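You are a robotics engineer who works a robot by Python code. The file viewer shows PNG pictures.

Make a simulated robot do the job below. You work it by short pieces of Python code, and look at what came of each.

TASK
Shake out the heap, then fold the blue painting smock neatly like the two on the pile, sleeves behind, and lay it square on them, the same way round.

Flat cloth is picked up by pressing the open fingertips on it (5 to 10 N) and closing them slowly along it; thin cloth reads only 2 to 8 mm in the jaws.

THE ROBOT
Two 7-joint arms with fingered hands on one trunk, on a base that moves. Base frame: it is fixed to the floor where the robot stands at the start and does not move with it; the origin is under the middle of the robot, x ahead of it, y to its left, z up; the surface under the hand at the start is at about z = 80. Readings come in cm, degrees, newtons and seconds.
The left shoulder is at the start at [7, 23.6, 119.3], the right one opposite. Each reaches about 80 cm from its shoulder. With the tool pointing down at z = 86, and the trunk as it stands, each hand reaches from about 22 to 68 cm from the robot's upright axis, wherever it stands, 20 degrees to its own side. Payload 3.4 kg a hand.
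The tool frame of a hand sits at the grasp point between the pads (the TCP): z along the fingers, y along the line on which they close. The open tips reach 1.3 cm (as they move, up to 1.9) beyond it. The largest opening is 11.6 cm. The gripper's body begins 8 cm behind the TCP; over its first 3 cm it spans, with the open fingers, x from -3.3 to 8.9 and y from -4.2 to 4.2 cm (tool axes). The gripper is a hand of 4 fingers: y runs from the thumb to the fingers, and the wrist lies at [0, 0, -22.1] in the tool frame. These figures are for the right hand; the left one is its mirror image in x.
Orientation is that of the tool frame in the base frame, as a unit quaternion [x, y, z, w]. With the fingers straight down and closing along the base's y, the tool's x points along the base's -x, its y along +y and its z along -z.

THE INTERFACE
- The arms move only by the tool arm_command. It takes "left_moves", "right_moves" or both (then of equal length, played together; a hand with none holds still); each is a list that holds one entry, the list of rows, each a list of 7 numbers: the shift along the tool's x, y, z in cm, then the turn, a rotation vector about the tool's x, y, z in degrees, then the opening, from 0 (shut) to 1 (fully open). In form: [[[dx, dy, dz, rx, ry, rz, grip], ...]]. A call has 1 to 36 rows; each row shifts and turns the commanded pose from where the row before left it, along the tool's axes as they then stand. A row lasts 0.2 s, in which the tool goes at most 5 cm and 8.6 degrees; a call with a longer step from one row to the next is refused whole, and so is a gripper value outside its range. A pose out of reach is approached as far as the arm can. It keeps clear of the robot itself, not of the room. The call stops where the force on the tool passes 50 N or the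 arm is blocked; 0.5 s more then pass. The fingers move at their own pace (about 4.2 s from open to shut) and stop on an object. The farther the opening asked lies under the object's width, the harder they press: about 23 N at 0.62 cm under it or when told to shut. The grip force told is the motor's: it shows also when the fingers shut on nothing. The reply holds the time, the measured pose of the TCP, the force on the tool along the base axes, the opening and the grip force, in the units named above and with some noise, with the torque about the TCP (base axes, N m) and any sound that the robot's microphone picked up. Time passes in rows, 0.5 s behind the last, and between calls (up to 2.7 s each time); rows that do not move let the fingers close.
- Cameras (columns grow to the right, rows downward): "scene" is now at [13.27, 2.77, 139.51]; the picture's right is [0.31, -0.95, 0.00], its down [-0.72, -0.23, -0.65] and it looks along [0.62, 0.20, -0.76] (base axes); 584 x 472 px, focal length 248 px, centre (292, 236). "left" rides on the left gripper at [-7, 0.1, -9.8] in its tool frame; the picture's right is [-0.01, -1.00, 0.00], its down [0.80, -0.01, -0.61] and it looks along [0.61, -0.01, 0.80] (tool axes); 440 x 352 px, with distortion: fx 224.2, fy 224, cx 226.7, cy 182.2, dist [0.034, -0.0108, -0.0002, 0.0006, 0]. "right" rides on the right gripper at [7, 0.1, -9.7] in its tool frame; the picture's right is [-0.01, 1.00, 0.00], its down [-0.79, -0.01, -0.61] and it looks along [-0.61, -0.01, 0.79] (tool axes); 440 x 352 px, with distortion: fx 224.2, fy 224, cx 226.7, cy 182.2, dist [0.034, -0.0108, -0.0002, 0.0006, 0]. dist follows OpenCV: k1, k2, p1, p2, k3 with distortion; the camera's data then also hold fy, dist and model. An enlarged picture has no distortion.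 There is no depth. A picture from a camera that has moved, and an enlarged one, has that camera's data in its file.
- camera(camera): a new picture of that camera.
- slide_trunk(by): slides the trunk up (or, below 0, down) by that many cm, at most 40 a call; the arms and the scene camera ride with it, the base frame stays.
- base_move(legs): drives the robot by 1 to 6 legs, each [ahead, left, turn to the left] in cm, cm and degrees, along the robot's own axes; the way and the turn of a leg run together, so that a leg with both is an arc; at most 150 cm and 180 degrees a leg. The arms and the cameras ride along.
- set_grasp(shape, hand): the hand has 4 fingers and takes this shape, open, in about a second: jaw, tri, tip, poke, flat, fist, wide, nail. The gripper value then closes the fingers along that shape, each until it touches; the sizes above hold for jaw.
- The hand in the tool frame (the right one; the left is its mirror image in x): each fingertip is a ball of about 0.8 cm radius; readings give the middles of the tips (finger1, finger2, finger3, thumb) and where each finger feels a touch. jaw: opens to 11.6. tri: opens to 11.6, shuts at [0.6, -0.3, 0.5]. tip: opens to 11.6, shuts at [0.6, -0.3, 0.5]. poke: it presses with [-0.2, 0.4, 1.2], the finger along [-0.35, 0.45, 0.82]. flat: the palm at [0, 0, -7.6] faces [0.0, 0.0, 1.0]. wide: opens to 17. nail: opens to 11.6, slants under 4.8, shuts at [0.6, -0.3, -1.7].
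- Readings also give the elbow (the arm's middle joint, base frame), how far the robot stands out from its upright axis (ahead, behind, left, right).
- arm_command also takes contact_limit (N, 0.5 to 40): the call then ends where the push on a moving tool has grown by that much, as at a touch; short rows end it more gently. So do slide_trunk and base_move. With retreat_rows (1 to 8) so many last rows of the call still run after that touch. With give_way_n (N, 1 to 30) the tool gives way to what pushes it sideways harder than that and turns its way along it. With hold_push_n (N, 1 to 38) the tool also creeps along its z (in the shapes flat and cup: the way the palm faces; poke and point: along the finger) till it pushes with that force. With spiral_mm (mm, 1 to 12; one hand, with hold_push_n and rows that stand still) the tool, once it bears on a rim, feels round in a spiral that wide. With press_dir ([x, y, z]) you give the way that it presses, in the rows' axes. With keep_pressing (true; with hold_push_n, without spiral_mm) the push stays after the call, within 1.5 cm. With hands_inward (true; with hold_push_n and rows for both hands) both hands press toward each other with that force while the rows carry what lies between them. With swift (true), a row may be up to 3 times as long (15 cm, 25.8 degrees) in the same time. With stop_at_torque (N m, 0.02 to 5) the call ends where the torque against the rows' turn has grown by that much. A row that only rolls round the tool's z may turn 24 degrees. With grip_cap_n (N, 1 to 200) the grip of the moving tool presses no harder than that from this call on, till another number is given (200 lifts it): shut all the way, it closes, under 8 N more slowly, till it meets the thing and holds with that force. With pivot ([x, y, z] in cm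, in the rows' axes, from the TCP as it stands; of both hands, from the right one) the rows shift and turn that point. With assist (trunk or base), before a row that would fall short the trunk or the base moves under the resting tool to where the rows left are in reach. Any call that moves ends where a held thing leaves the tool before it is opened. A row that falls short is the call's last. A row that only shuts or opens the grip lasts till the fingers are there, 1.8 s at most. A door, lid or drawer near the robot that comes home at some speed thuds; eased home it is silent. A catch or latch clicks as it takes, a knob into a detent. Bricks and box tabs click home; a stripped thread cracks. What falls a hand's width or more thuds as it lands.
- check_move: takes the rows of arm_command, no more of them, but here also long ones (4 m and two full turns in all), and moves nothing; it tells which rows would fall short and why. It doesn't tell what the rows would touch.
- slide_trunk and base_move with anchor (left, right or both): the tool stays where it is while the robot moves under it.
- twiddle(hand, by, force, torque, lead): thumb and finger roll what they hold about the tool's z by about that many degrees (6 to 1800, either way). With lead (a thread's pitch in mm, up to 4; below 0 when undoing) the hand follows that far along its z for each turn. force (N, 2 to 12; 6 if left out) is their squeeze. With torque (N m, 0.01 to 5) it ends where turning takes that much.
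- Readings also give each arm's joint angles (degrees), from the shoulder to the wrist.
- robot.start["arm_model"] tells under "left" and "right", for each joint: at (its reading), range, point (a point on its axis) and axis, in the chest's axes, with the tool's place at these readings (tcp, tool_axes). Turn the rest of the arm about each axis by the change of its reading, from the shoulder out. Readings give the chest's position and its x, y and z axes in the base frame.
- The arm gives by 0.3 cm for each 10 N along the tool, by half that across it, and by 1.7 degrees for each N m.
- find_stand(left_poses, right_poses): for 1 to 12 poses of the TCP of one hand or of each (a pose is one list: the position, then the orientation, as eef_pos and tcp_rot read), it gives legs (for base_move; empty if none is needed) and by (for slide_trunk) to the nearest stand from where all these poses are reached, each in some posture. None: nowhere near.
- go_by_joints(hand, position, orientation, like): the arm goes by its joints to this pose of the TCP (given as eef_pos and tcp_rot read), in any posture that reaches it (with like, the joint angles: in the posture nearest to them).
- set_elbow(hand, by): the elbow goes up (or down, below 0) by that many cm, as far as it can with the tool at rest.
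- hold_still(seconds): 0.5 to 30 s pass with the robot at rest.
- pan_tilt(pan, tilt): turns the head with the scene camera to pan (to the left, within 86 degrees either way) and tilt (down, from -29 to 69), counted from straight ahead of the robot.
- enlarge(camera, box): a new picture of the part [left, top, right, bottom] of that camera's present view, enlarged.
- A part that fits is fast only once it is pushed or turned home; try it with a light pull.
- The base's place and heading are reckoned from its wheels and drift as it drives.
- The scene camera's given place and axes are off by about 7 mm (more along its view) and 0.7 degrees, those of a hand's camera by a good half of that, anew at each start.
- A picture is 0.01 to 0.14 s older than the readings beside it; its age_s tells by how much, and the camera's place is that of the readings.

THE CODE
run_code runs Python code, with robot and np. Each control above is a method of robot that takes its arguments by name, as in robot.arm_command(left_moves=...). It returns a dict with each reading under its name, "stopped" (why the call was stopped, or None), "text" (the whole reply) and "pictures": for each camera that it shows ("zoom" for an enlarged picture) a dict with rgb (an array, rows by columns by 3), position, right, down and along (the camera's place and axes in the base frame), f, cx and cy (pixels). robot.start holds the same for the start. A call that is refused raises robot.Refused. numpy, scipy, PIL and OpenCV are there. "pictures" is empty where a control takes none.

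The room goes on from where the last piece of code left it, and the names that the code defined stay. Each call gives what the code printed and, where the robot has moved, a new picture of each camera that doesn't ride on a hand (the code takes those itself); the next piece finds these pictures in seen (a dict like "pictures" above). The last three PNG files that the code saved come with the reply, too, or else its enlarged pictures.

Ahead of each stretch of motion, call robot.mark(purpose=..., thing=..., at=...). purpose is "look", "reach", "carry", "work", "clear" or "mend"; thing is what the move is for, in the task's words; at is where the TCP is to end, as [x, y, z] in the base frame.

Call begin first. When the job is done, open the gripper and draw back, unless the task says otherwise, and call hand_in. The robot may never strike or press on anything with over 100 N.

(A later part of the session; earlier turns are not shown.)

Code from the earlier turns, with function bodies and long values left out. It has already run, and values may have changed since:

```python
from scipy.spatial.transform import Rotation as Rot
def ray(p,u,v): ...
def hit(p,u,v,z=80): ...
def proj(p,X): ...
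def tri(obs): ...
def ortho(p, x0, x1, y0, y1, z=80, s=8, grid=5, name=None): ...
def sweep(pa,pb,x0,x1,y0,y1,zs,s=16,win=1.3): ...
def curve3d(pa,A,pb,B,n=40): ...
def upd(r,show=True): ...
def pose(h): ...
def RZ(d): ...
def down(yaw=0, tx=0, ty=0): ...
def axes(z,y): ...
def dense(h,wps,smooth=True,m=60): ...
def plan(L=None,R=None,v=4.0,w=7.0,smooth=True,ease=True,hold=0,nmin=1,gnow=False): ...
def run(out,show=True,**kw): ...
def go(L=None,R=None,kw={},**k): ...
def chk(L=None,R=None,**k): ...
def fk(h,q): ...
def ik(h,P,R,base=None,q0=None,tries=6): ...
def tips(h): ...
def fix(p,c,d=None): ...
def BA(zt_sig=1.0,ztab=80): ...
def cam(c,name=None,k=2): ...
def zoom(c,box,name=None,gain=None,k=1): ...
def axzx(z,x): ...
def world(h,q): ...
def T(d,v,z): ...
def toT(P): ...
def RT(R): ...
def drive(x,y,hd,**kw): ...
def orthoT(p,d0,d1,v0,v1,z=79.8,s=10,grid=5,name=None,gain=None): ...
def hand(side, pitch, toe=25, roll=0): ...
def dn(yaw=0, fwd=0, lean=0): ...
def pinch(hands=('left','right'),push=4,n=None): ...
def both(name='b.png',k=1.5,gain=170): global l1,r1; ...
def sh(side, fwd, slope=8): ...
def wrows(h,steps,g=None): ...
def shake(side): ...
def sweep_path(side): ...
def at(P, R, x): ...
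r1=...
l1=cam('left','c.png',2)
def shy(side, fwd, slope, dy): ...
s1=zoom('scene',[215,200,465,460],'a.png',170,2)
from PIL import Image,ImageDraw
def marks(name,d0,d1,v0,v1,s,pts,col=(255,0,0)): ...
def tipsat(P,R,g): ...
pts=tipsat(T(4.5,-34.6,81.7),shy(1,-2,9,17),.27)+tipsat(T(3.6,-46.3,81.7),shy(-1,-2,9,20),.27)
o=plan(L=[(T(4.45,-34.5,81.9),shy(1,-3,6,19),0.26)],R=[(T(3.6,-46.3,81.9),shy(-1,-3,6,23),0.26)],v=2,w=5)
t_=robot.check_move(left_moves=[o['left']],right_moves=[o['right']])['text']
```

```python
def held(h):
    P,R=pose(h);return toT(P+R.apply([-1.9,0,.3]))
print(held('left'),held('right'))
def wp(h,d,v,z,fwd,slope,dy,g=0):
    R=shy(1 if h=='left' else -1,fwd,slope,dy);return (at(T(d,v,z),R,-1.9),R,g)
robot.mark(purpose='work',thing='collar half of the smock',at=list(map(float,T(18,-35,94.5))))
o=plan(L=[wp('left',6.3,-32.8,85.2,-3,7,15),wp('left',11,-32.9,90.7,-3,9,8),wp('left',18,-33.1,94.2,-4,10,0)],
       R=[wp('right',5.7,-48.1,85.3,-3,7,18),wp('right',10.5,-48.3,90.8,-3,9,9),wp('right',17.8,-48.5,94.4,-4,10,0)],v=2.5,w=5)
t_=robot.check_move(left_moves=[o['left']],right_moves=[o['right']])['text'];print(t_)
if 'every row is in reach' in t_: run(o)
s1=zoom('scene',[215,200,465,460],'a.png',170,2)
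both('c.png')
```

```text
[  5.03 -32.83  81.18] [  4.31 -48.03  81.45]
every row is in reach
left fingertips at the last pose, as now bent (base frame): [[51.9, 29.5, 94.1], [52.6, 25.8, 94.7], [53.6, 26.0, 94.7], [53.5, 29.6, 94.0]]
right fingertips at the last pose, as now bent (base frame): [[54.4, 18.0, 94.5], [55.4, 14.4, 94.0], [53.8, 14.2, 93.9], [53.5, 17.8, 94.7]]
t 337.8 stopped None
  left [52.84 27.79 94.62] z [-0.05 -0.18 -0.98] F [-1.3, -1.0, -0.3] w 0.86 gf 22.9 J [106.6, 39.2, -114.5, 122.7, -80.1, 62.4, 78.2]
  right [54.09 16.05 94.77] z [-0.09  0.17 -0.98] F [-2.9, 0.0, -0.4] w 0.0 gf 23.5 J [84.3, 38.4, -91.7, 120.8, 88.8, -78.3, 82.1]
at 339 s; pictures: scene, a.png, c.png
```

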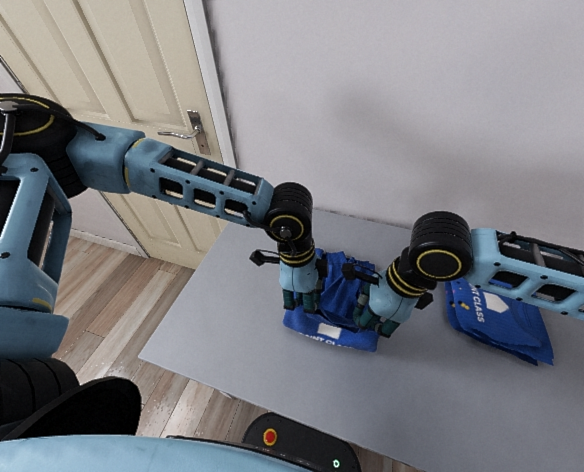

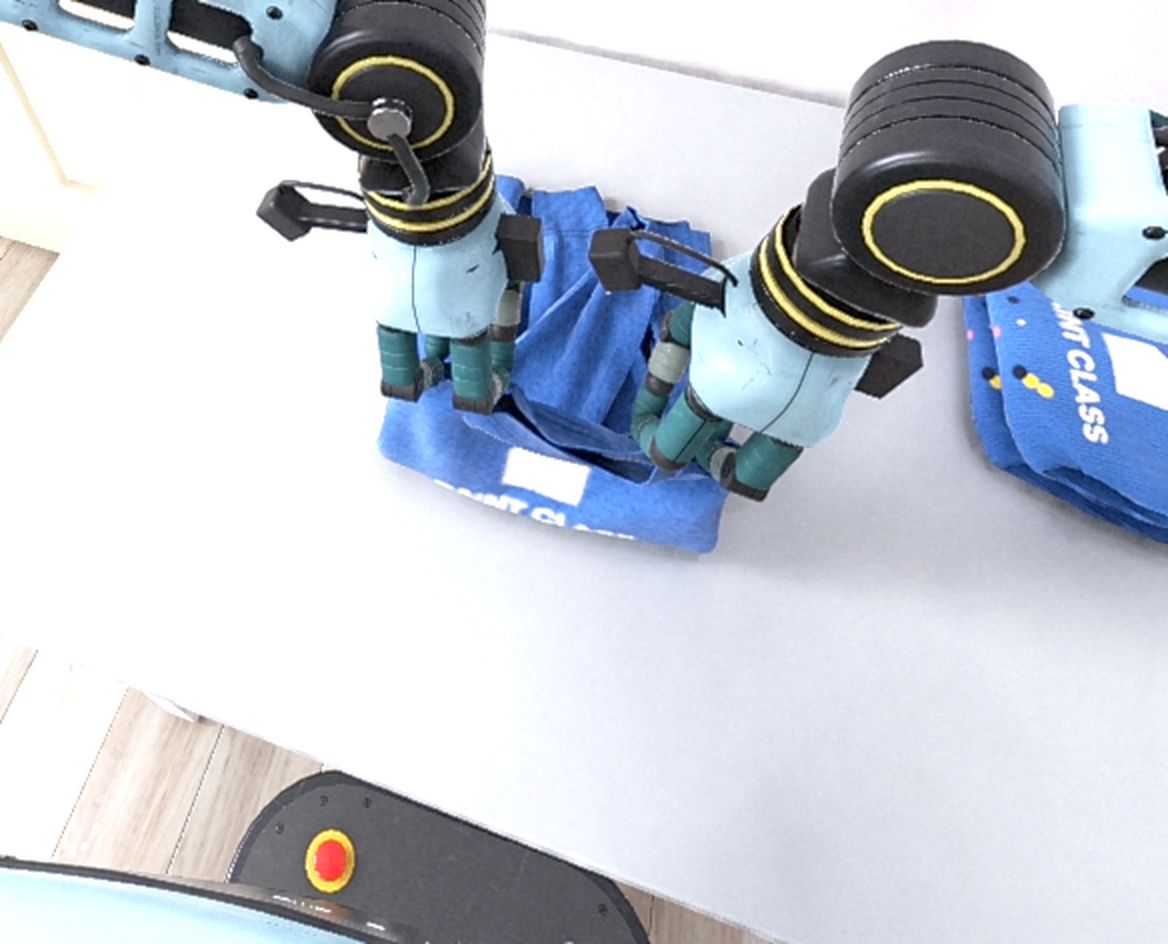

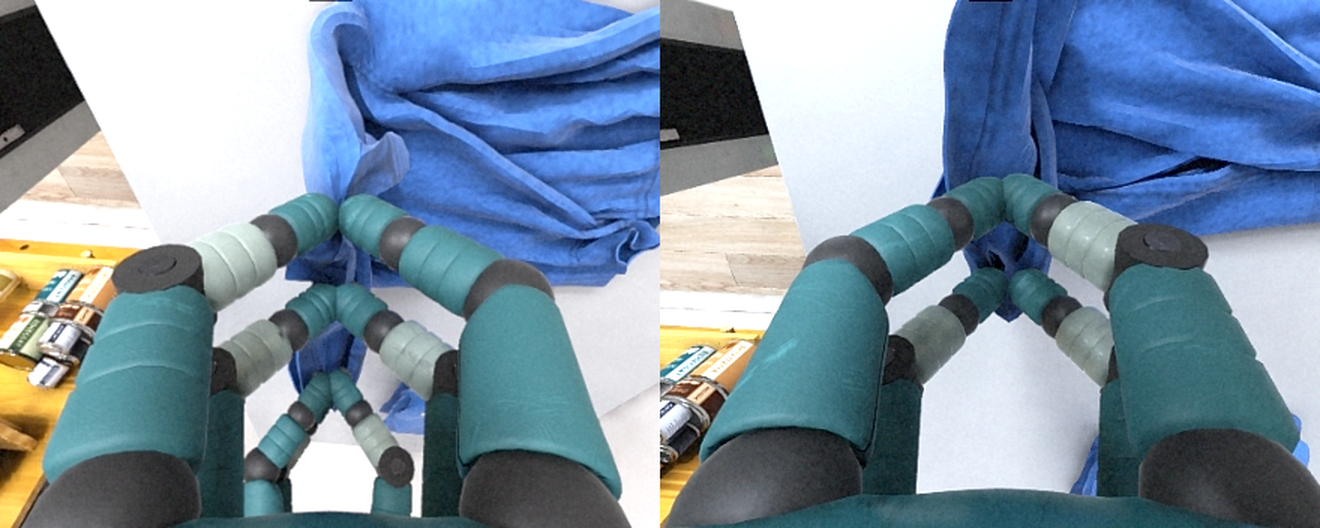

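```python
robot.mark(purpose='work',thing='collar half of the smock',at=list(map(float,T(36,-35.5,87))))
o=plan(L=[wp('left',25,-33.3,94.0,-5,12,-5),wp('left',31.5,-33.5,91.0,-7,14,-9),wp('left',36,-33.6,86.8,-9,15,-12)],
       R=[wp('right',25,-48.7,94.2,-5,12,-5),wp('right',31.7,-49.0,91.2,-7,14,-9),wp('right',36.3,-49.1,87.0,-9,15,-12)],v=2.5,w=5)
t_=robot.check_move(left_moves=[o['left']],right_moves=[o['right']])['text'];print(t_)
if 'every row is in reach' in t_: run(o)
s1=zoom('scene',[260,210,410,360],'a.png',170,2);orthoT(s1,14,50,-58,-24,81.5,26,2,'b.png',170)
both('c.png')
```

```text
every row is in reach
left fingertips at the last pose, as now bent (base frame): [[69.8, 31.0, 86.9], [71.3, 27.6, 87.8], [72.2, 27.9, 87.6], [71.2, 31.4, 86.7]]
right fingertips at the last pose, as now bent (base frame): [[73.7, 19.5, 87.4], [73.7, 15.7, 86.7], [72.1, 15.9, 86.7], [72.7, 19.4, 87.8]]
t 341.8 stopped None
  left [71.14 29.53 87.42] z [-0.07 -0.26 -0.96] F [-1.2, -1.0, -0.6] w 0.83 gf 23.1 J [87.6, 20.2, -108.8, 65.8, -68.0, 65.6, 52.2]
  right [72.92 17.61 87.62] z [-0.13  0.24 -0.96] F [-3.3, -0.4, 0.0] w 0.0 gf 23.8 J [76.4, 19.9, -88.9, 64.1, 94.8, -75.0, 54.9]
at 342 s; pictures: scene, a.png, b.png, c.png
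```

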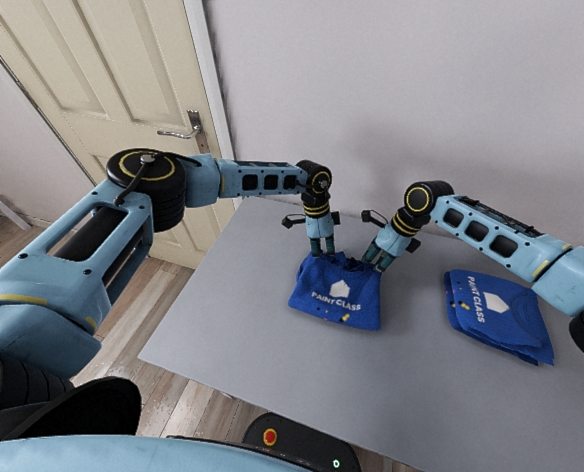

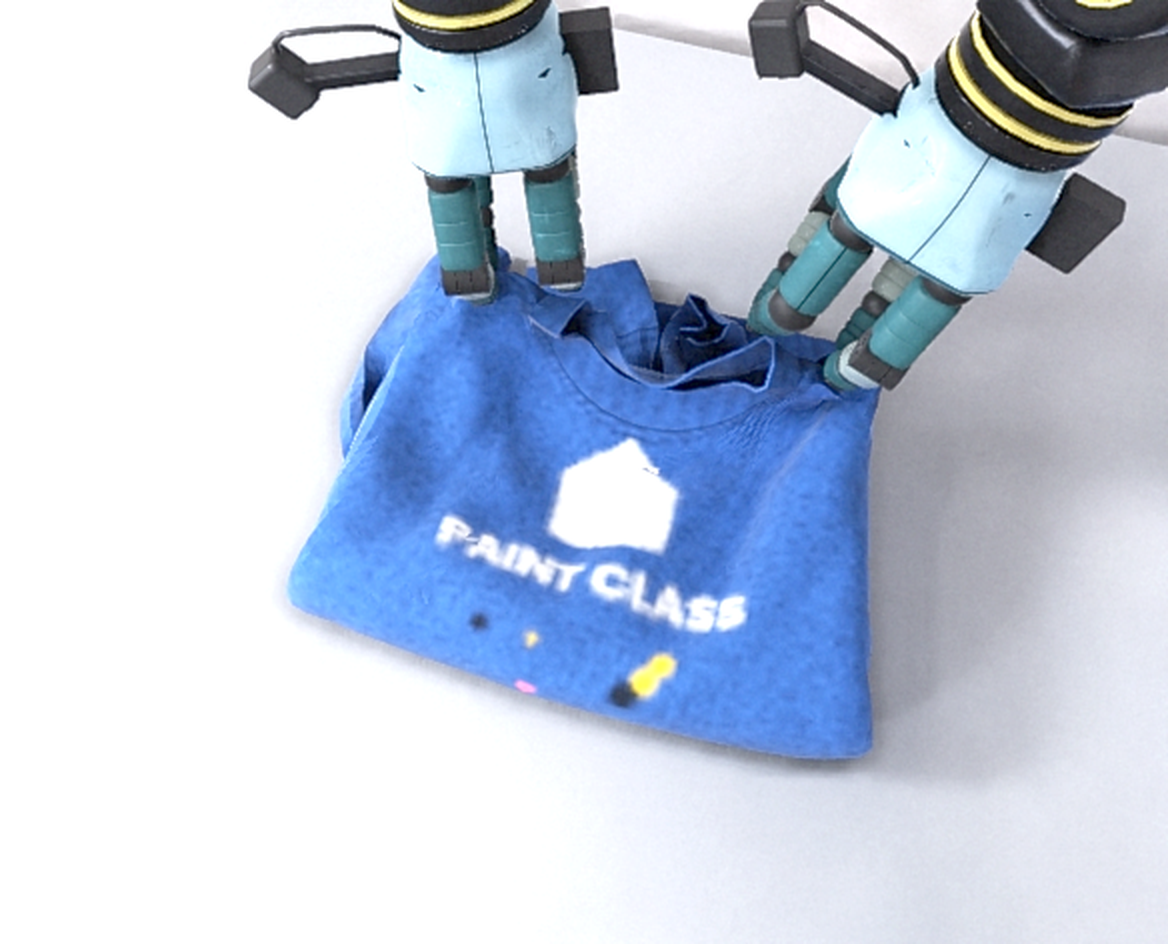

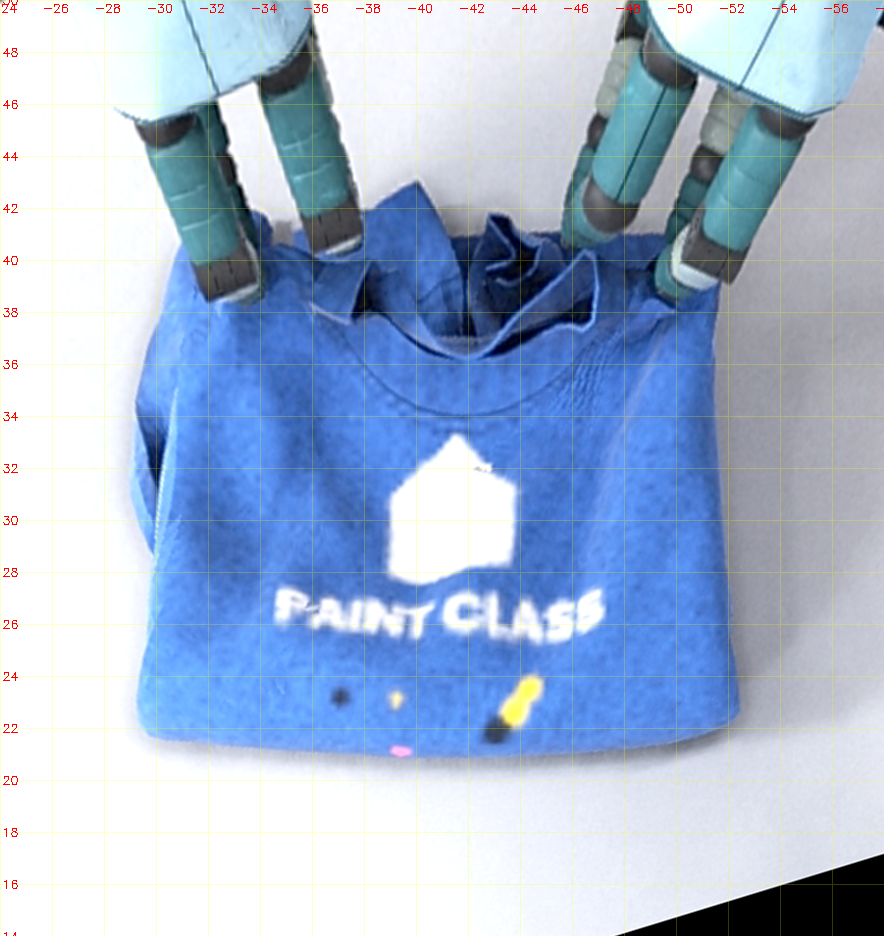

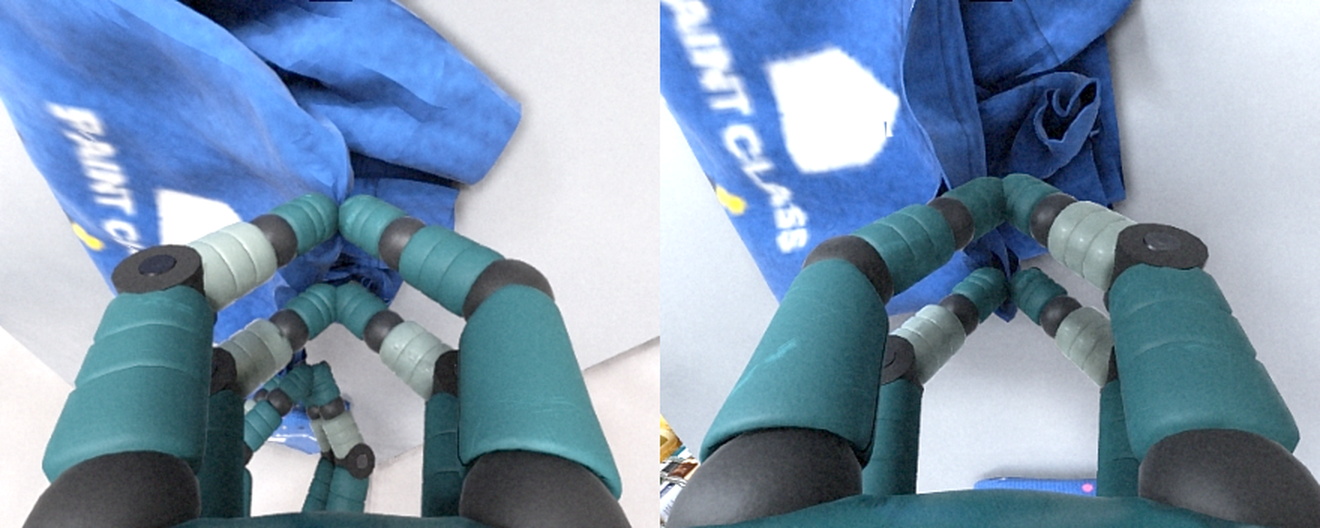

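```python
z1=zoom('scene',[275,235,345,320],'a.png',170,2)
l1=cam('left','b.png',3)
orthoT(l1,14,50,-58,-20,81.0,26,2,'c.png',170)
```

```text
at 342 s; pictures: a.png, b.png, c.png
```

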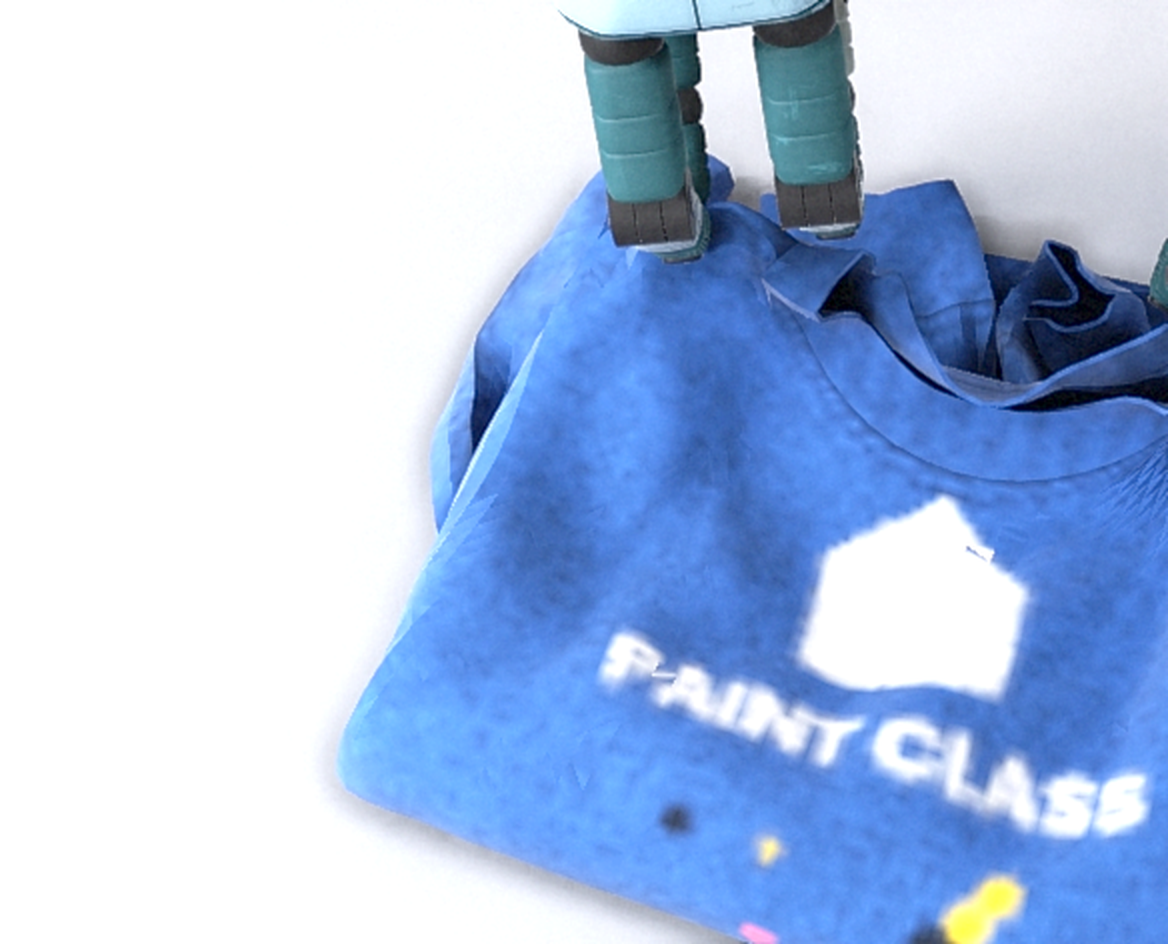

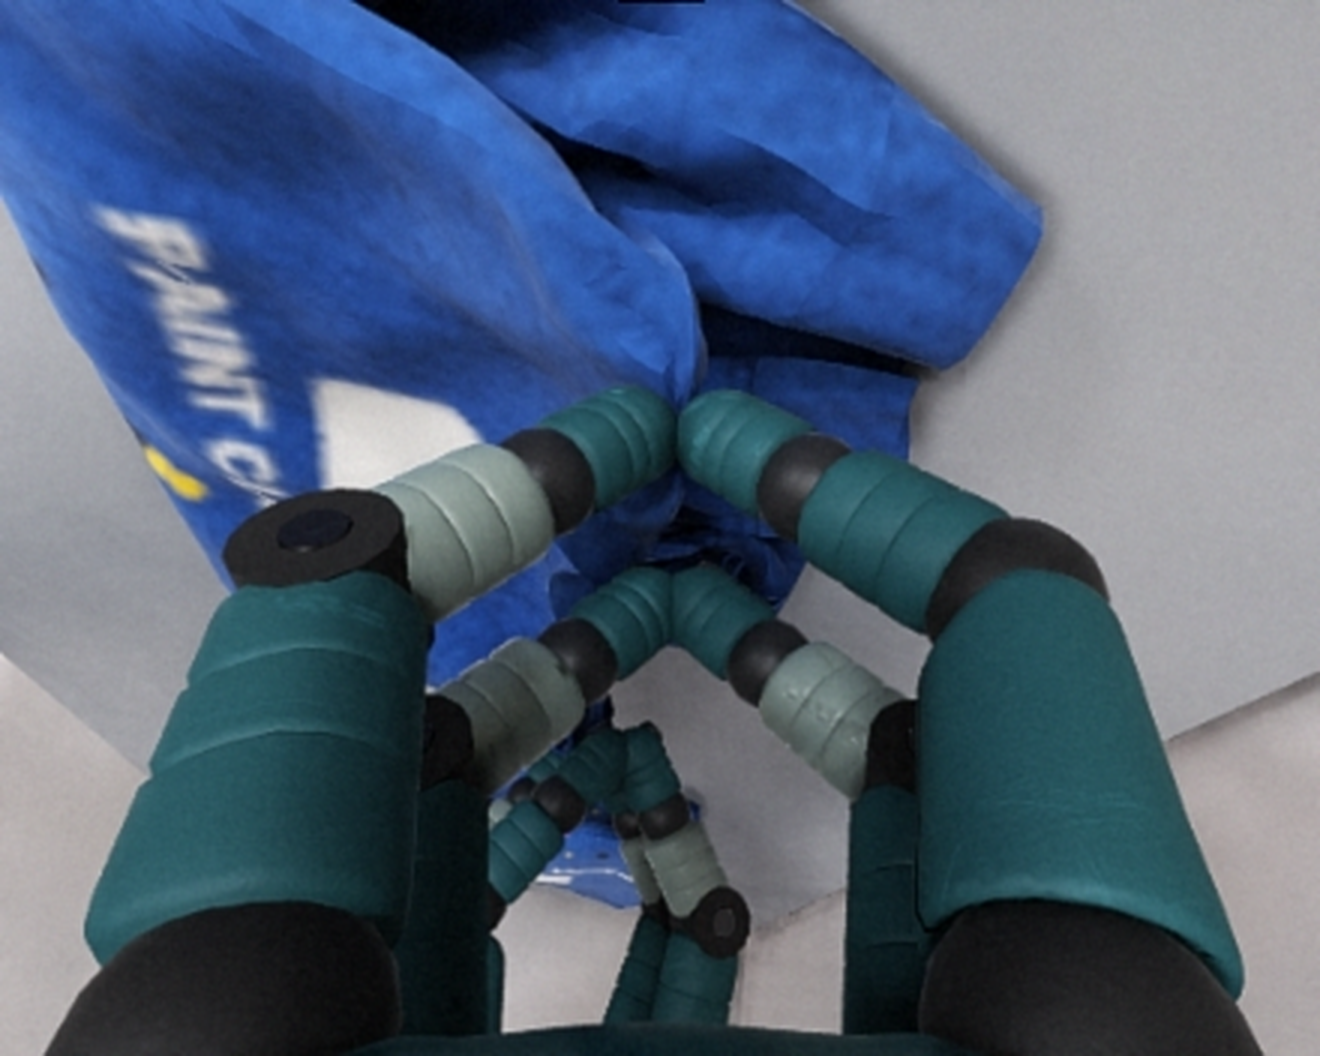

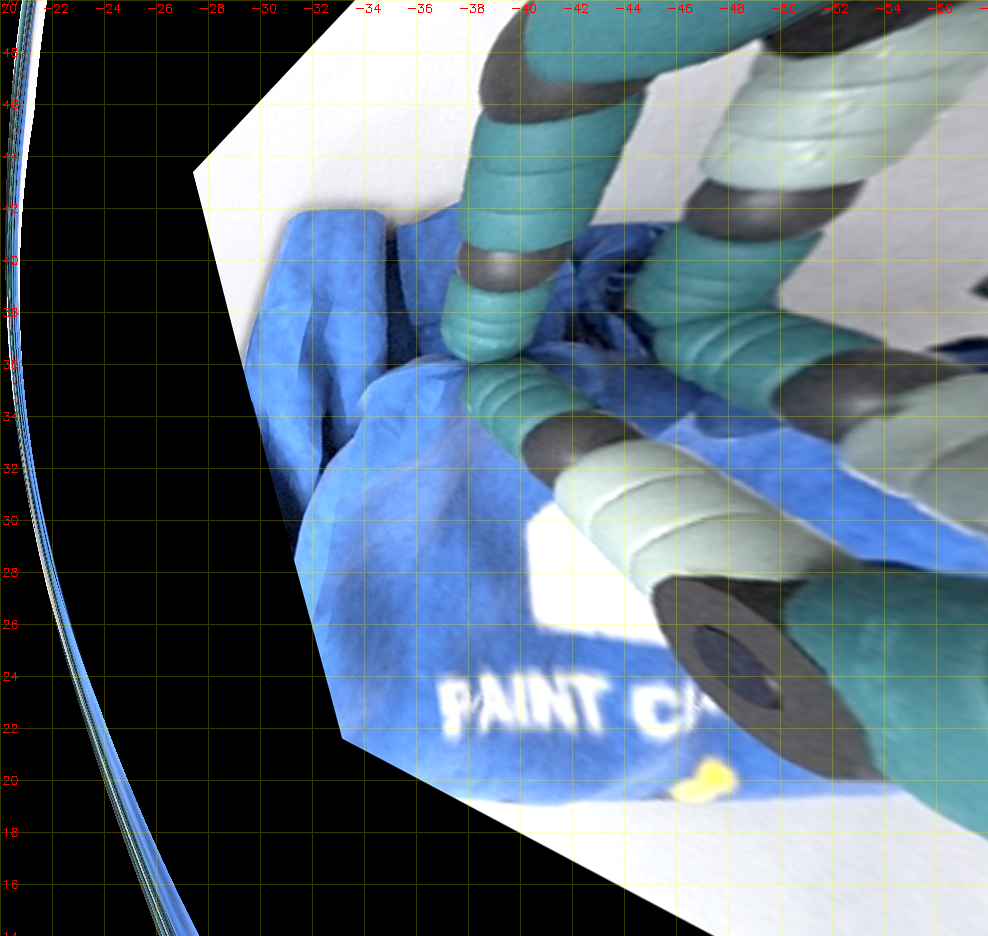

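```python
s2=zoom('scene',[275,235,395,345],'a.png',170,2)
orthoT(s2,16,46,-56,-26,82.5,30,1,'a.png',170)
s3=zoom('scene',[435,255,565,380],'b.png',170,2)
orthoT(s3,19,49,-93,-63,85.0,30,1,'b.png',170)
orthoT(r1,16,46,-58,-28,82.5,30,2,'c.png',170)
print(toT(s2['position']))
```

```text
[ -4.25 -38.79 140.66]
at 342 s; pictures: a.png, b.png, c.png
```

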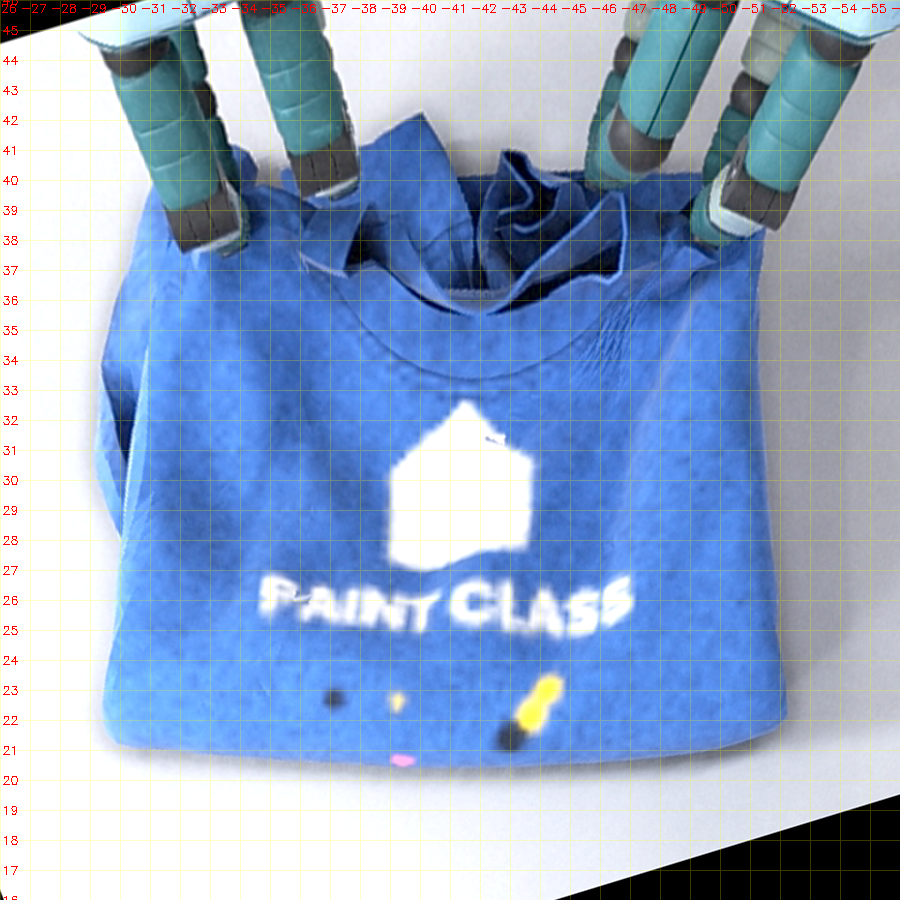

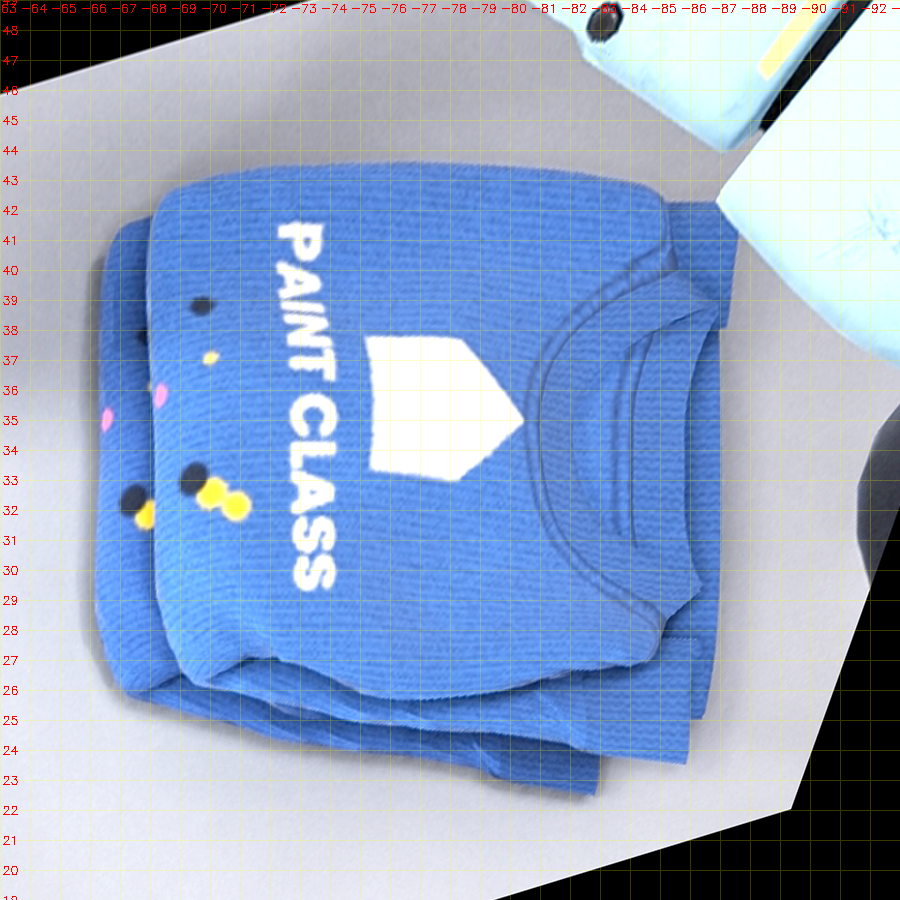

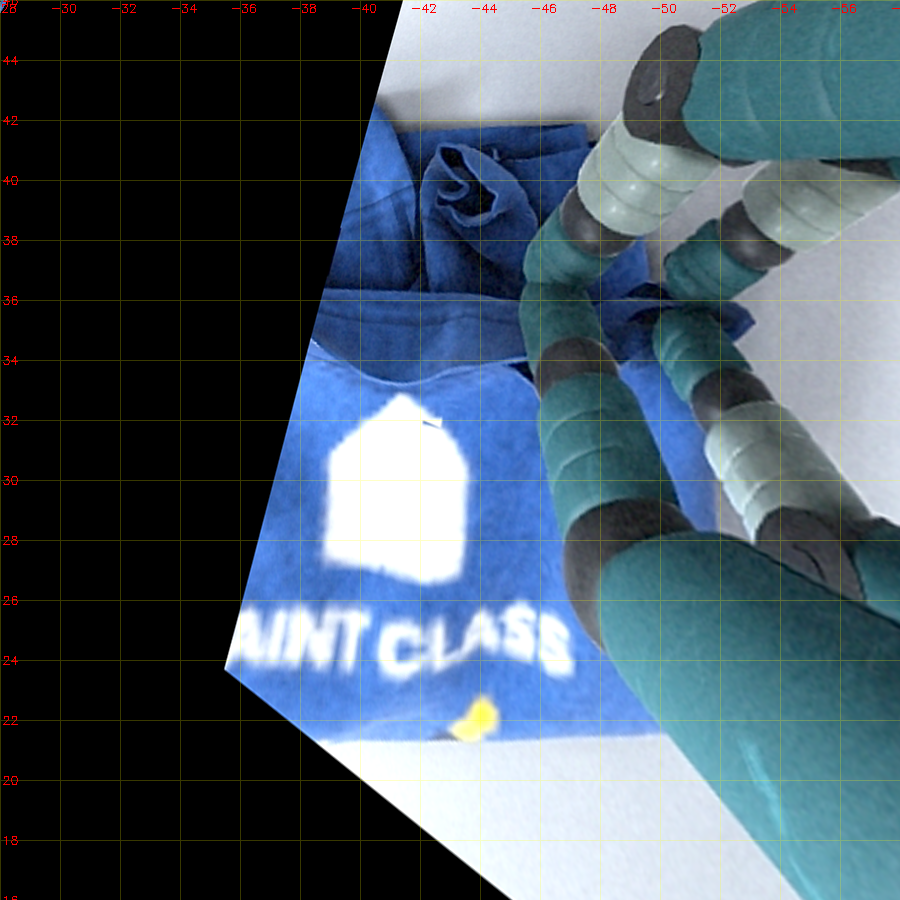

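```python
robot.mark(purpose='mend',thing='collar half of the smock',at=list(map(float,T(4.5,-34.5,82))))
o=plan(L=[wp('left',31,-33.5,91.3,-7,13,-8),wp('left',24,-33.3,94.3,-5,11,-4),wp('left',16.5,-33.1,93.8,-4,10,1),wp('left',10,-32.9,89.8,-3,9,8),wp('left',5.9,-32.8,84.6,-3,7,15),wp('left',5.0,-32.8,82.0,-3,7,18)],
       R=[wp('right',31.2,-49.0,91.5,-7,13,-8),wp('right',24,-48.7,94.5,-5,11,-4),wp('right',16.2,-48.5,94,-4,10,1),wp('right',9.5,-48.3,90,-3,9,9),wp('right',5.2,-48.1,84.8,-3,7,18),wp('right',4.3,-48.1,82.2,-3,7,22)],v=3,w=5)
t_=robot.check_move(left_moves=[o['left']],right_moves=[o['right']])['text'];print(t_)
if 'every row is in reach' in t_: run(o)
s1=zoom('scene',[260,225,410,400],'a.png',170,2);orthoT(s1,2,48,-58,-24,81,22,2,'b.png',170)
both('c.png')
```

```text
every row is in reach
left fingertips at the last pose, as now bent (base frame): [[38.9, 28.4, 82.0], [38.4, 24.7, 82.6], [39.3, 24.5, 82.5], [40.3, 28.1, 82.0]]
right fingertips at the last pose, as now bent (base frame): [[39.4, 16.6, 82.5], [41.6, 13.5, 82.1], [40.2, 12.7, 82.0], [38.6, 16.0, 82.7]]
t 346.0 stopped None
  left [39.14 26.51 82.53] z [-0.08 -0.13 -0.99] F [-0.6, -1.1, 0.0] w 0.79 gf 23.1 J [93.1, 29.1, -130.6, 136.7, -116.4, 54.0, 94.7]
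  right [39.82 14.57 82.85] z [-0.11  0.1  -0.99] F [-1.9, -0.4, 0.3] w 0.0 gf 23.1 J [73.1, 31.4, -112.4, 133.9, 60.8, -71.3, 86.0]
at 346 s; pictures: scene, a.png, b.png, c.png
```

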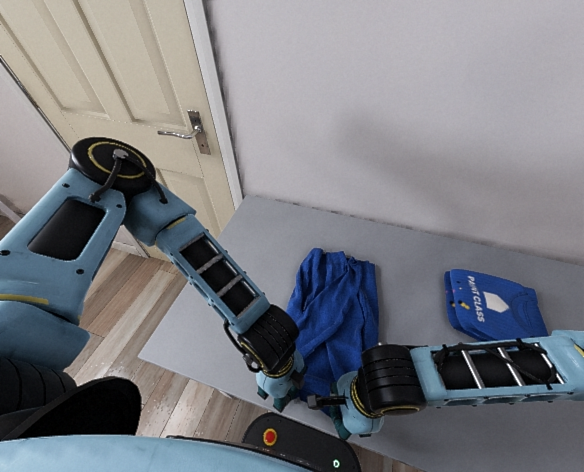

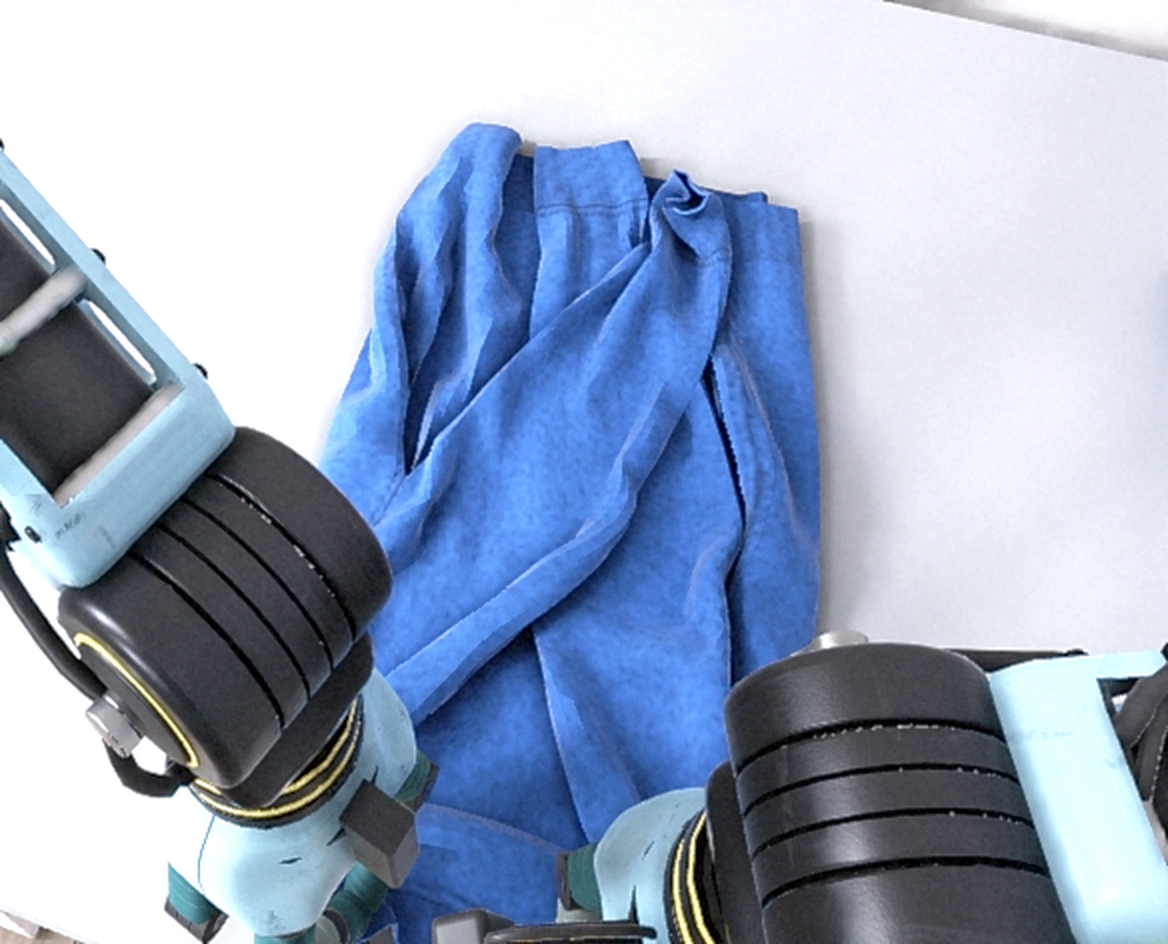

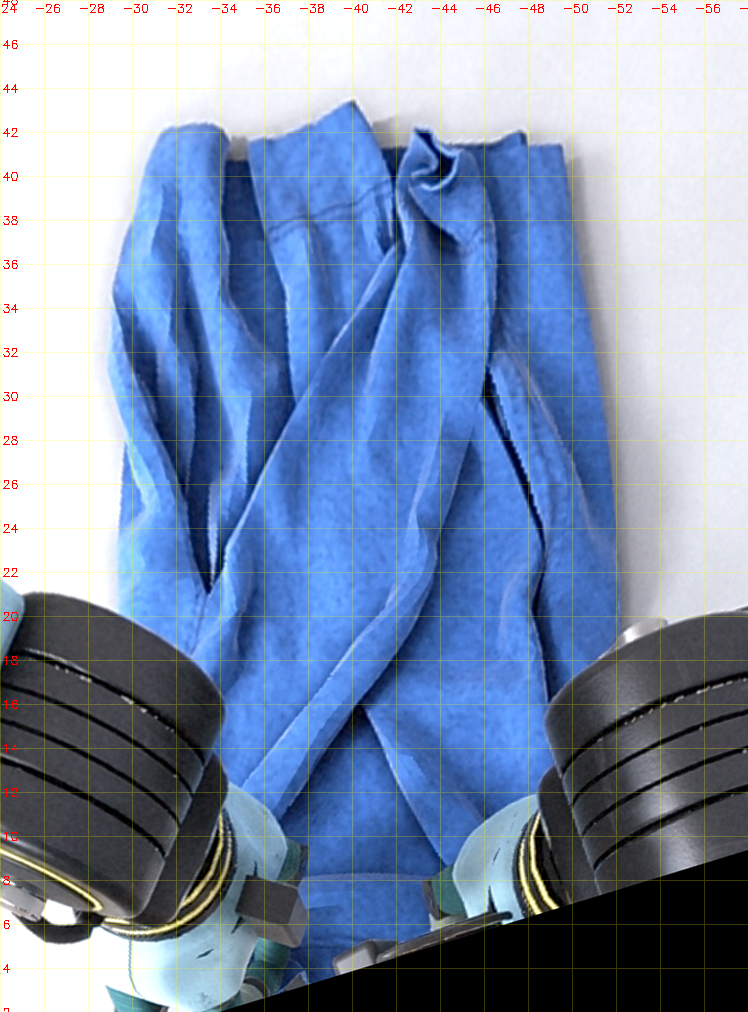

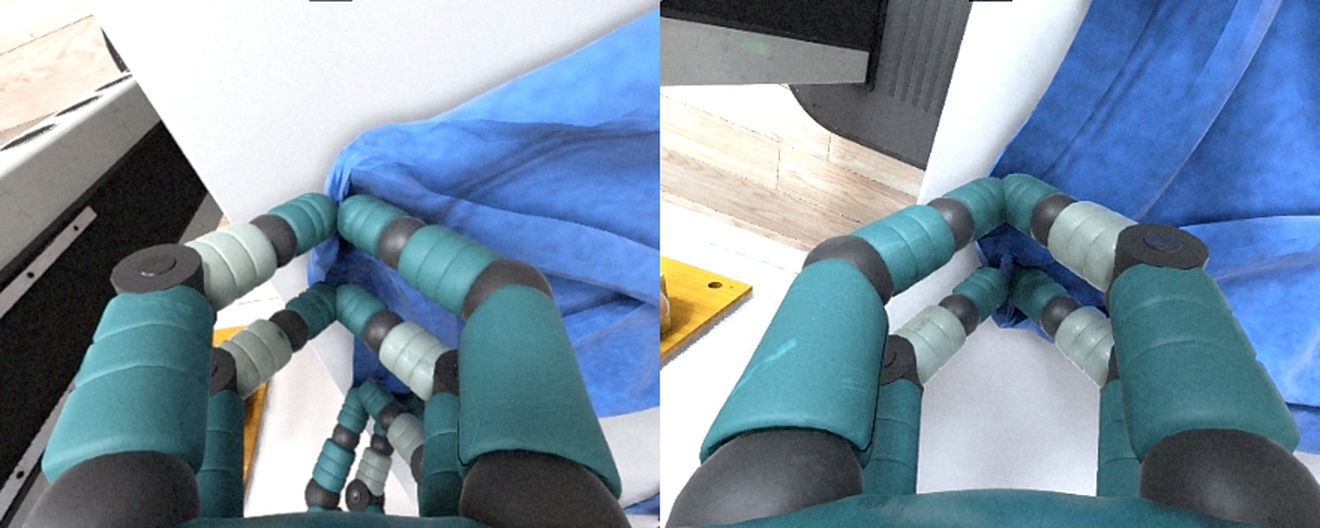

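```python
robot.mark(purpose='mend',thing='shoulders of the smock',at=list(map(float,T(4.0,-34.5,82.2))))
run(plan(L=[wp('left',4.7,-32.8,81.6,-3,7,18)],R=[wp('right',4.0,-48.1,81.8,-3,7,22)],v=1,w=5),show=False)
run(plan(L=[wp('left',4.1,-32.6,81.9,-3,7,18,.22)],R=[wp('right',3.4,-48.3,82.1,-3,7,22,.22)],v=1,w=5,nmin=5,ease=False))
robot.mark(purpose='mend',thing='side flaps of the smock',at=list(map(float,T(24,-31,89))))
o=plan(L=[wp('left',4.2,-32.4,85.5,-3,7,18,.24),(T(12,-30.5,90),dn(40,0,-8),0.27),(T(25,-30.5,89.5),dn(0,0,-12),0.27)],
       R=[wp('right',3.5,-48.5,85.7,-3,7,22,.24),(T(12,-51,90),dn(-40,0,8),0.27),(T(25,-51,89.5),dn(0,0,12),0.27)],v=3.5,w=7)
t_=robot.check_move(left_moves=[o['left']],right_moves=[o['right']])['text'];print(t_)
if 'every row is in reach' in t_: run(o)
s1=zoom('scene',[260,225,410,430],'a.png',170,2);orthoT(s1,-2,48,-58,-24,81,22,2,'b.png',170)
both('c.png')
```

```text
t 348.4 stopped None
  left [38.34 26.47 82.43] z [-0.07 -0.13 -0.99] F [-0.6, -0.7, -0.4] w 2.48 gf 0.1 J [92.3, 28.9, -130.8, 137.7, -118.3, 54.7, 96.6]
  right [39.   14.28 82.69] z [-0.11  0.11 -0.99] F [-1.9, -0.3, -0.3] w 2.56 gf 0.0 J [72.2, 32.1, -113.3, 135.5, 58.3, -71.1, 87.4]
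every row is in reach
left fingertips at the last pose, as now bent (base frame): [[60.7, 35.2, 88.6], [57.0, 34.6, 88.6], [57.5, 30.7, 89.4], [61.2, 31.1, 89.5]]
right fingertips at the last pose, as now bent (base frame): [[59.5, 14.5, 89.4], [63.3, 15.1, 89.4], [63.8, 11.1, 88.7], [60.1, 10.6, 88.7]]
t 351.8 stopped None
  left [59.05 33.09 89.53] z [ 0.03 -0.21 -0.98] F [-0.1, 0.4, -0.4] w 2.99 gf 0.1 J [102.9, 42.7, -121.6, 111.8, -83.6, 54.5, -26.3]
  right [61.62 12.8  89.45] z [-0.03  0.2  -0.98] F [-0.1, -0.6, -0.1] w 3.17 gf 0.0 J [87.3, 42.0, -103.5, 109.8, 87.3, -65.4, -22.9]
at 352 s; pictures: scene, a.png, b.png, c.png
```

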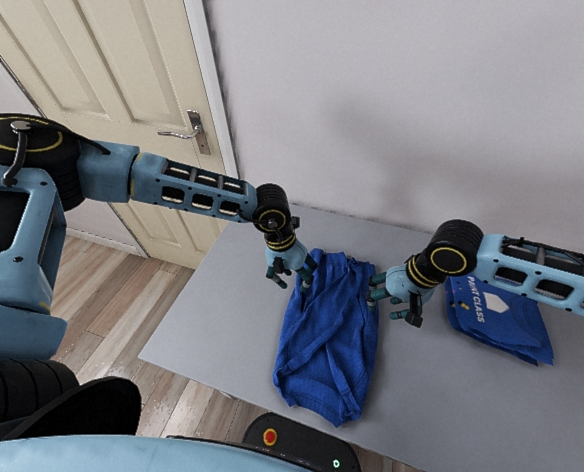

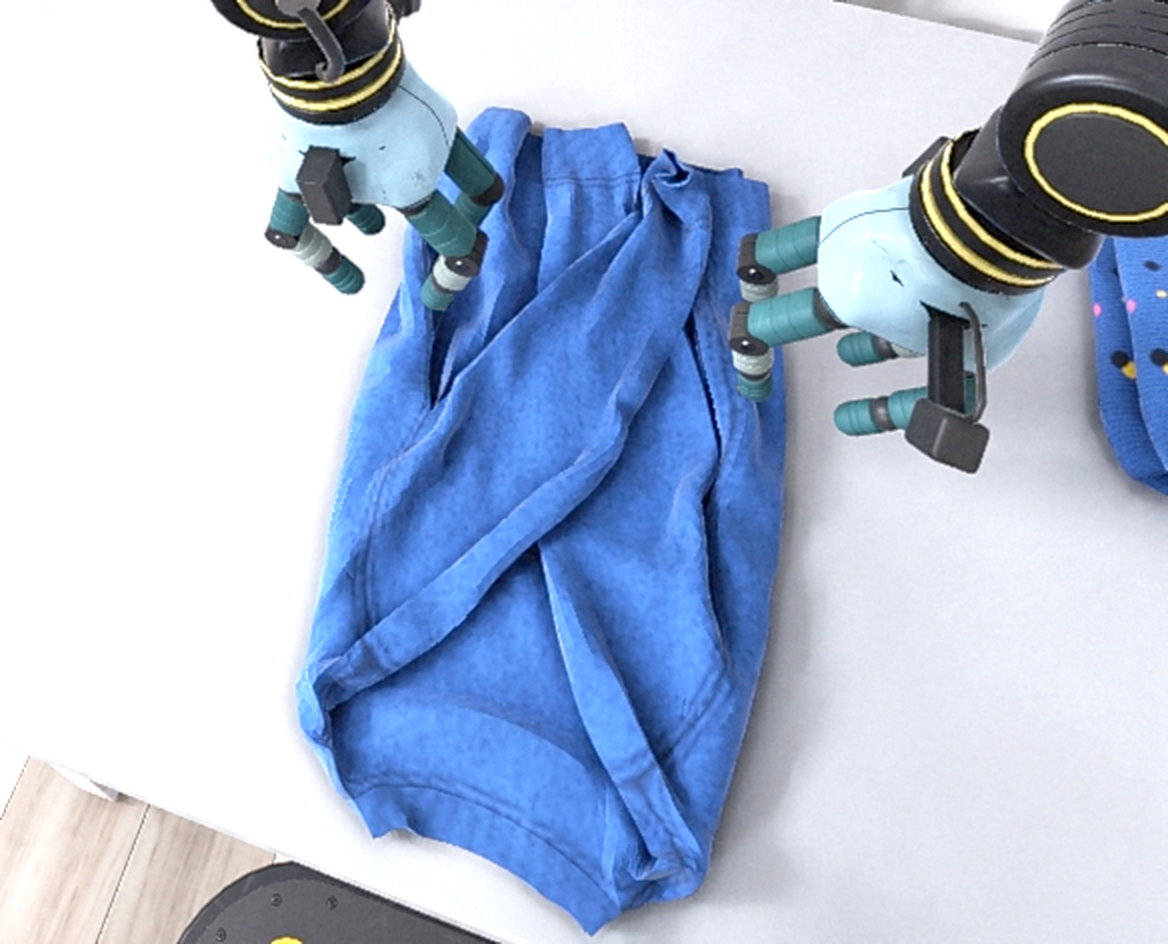

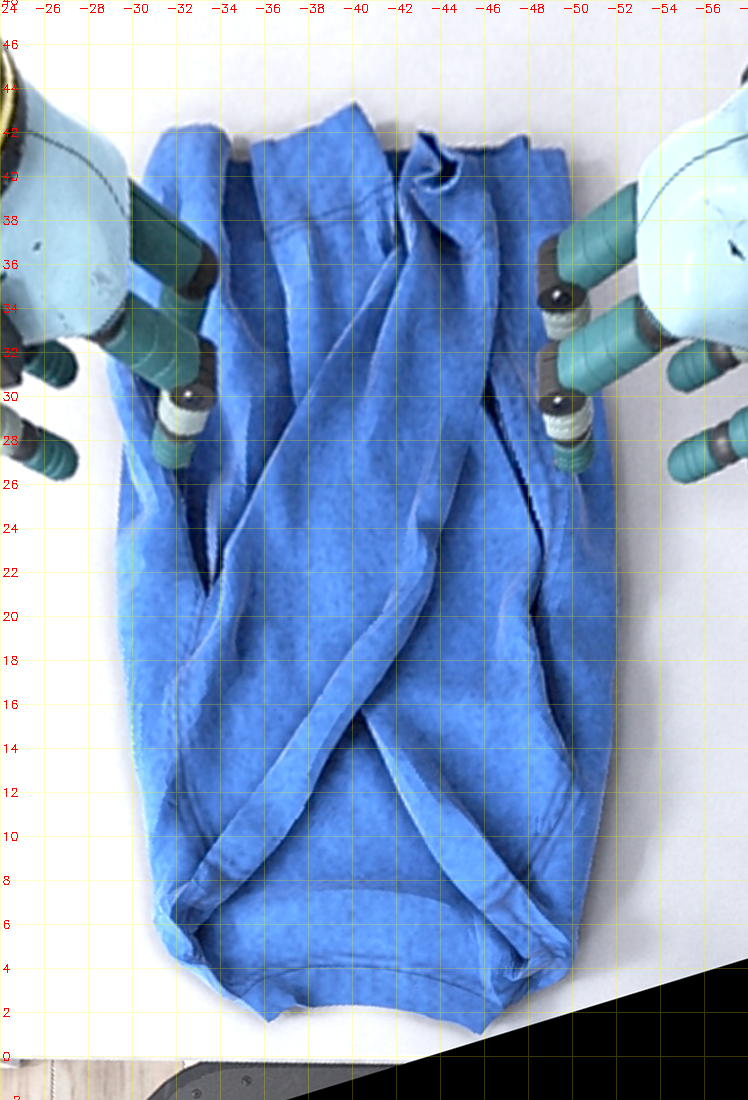

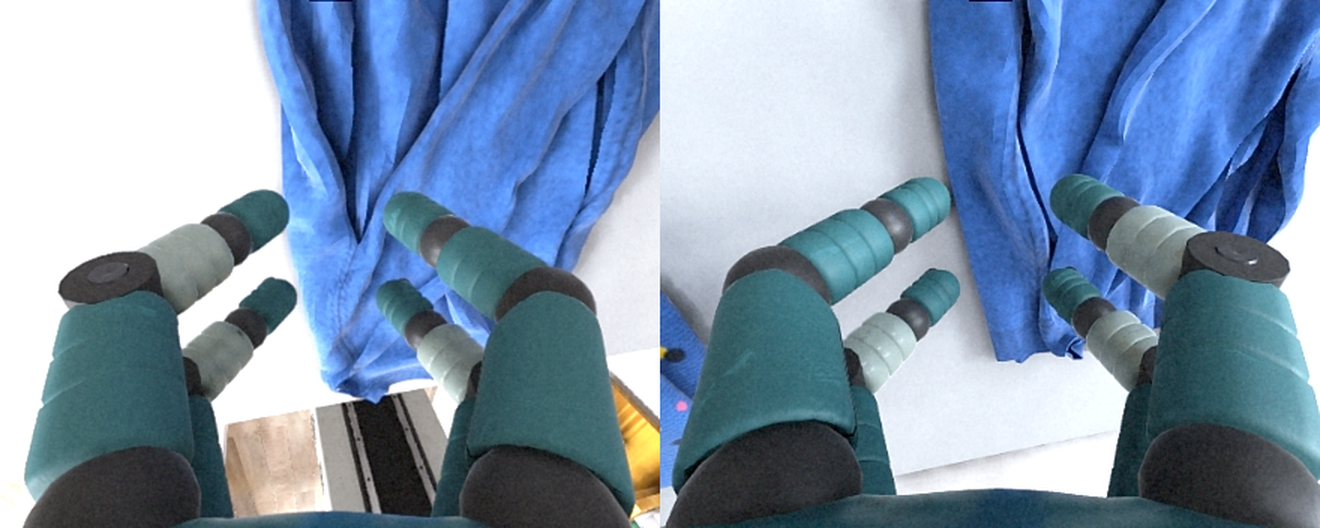

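```python
zl=zoom('left',[130,0,400,216],'a.png',170,2)
zr=zoom('right',[150,0,440,232],'b.png',170,2)
```

```text
at 352 s; pictures: a.png, b.png
```

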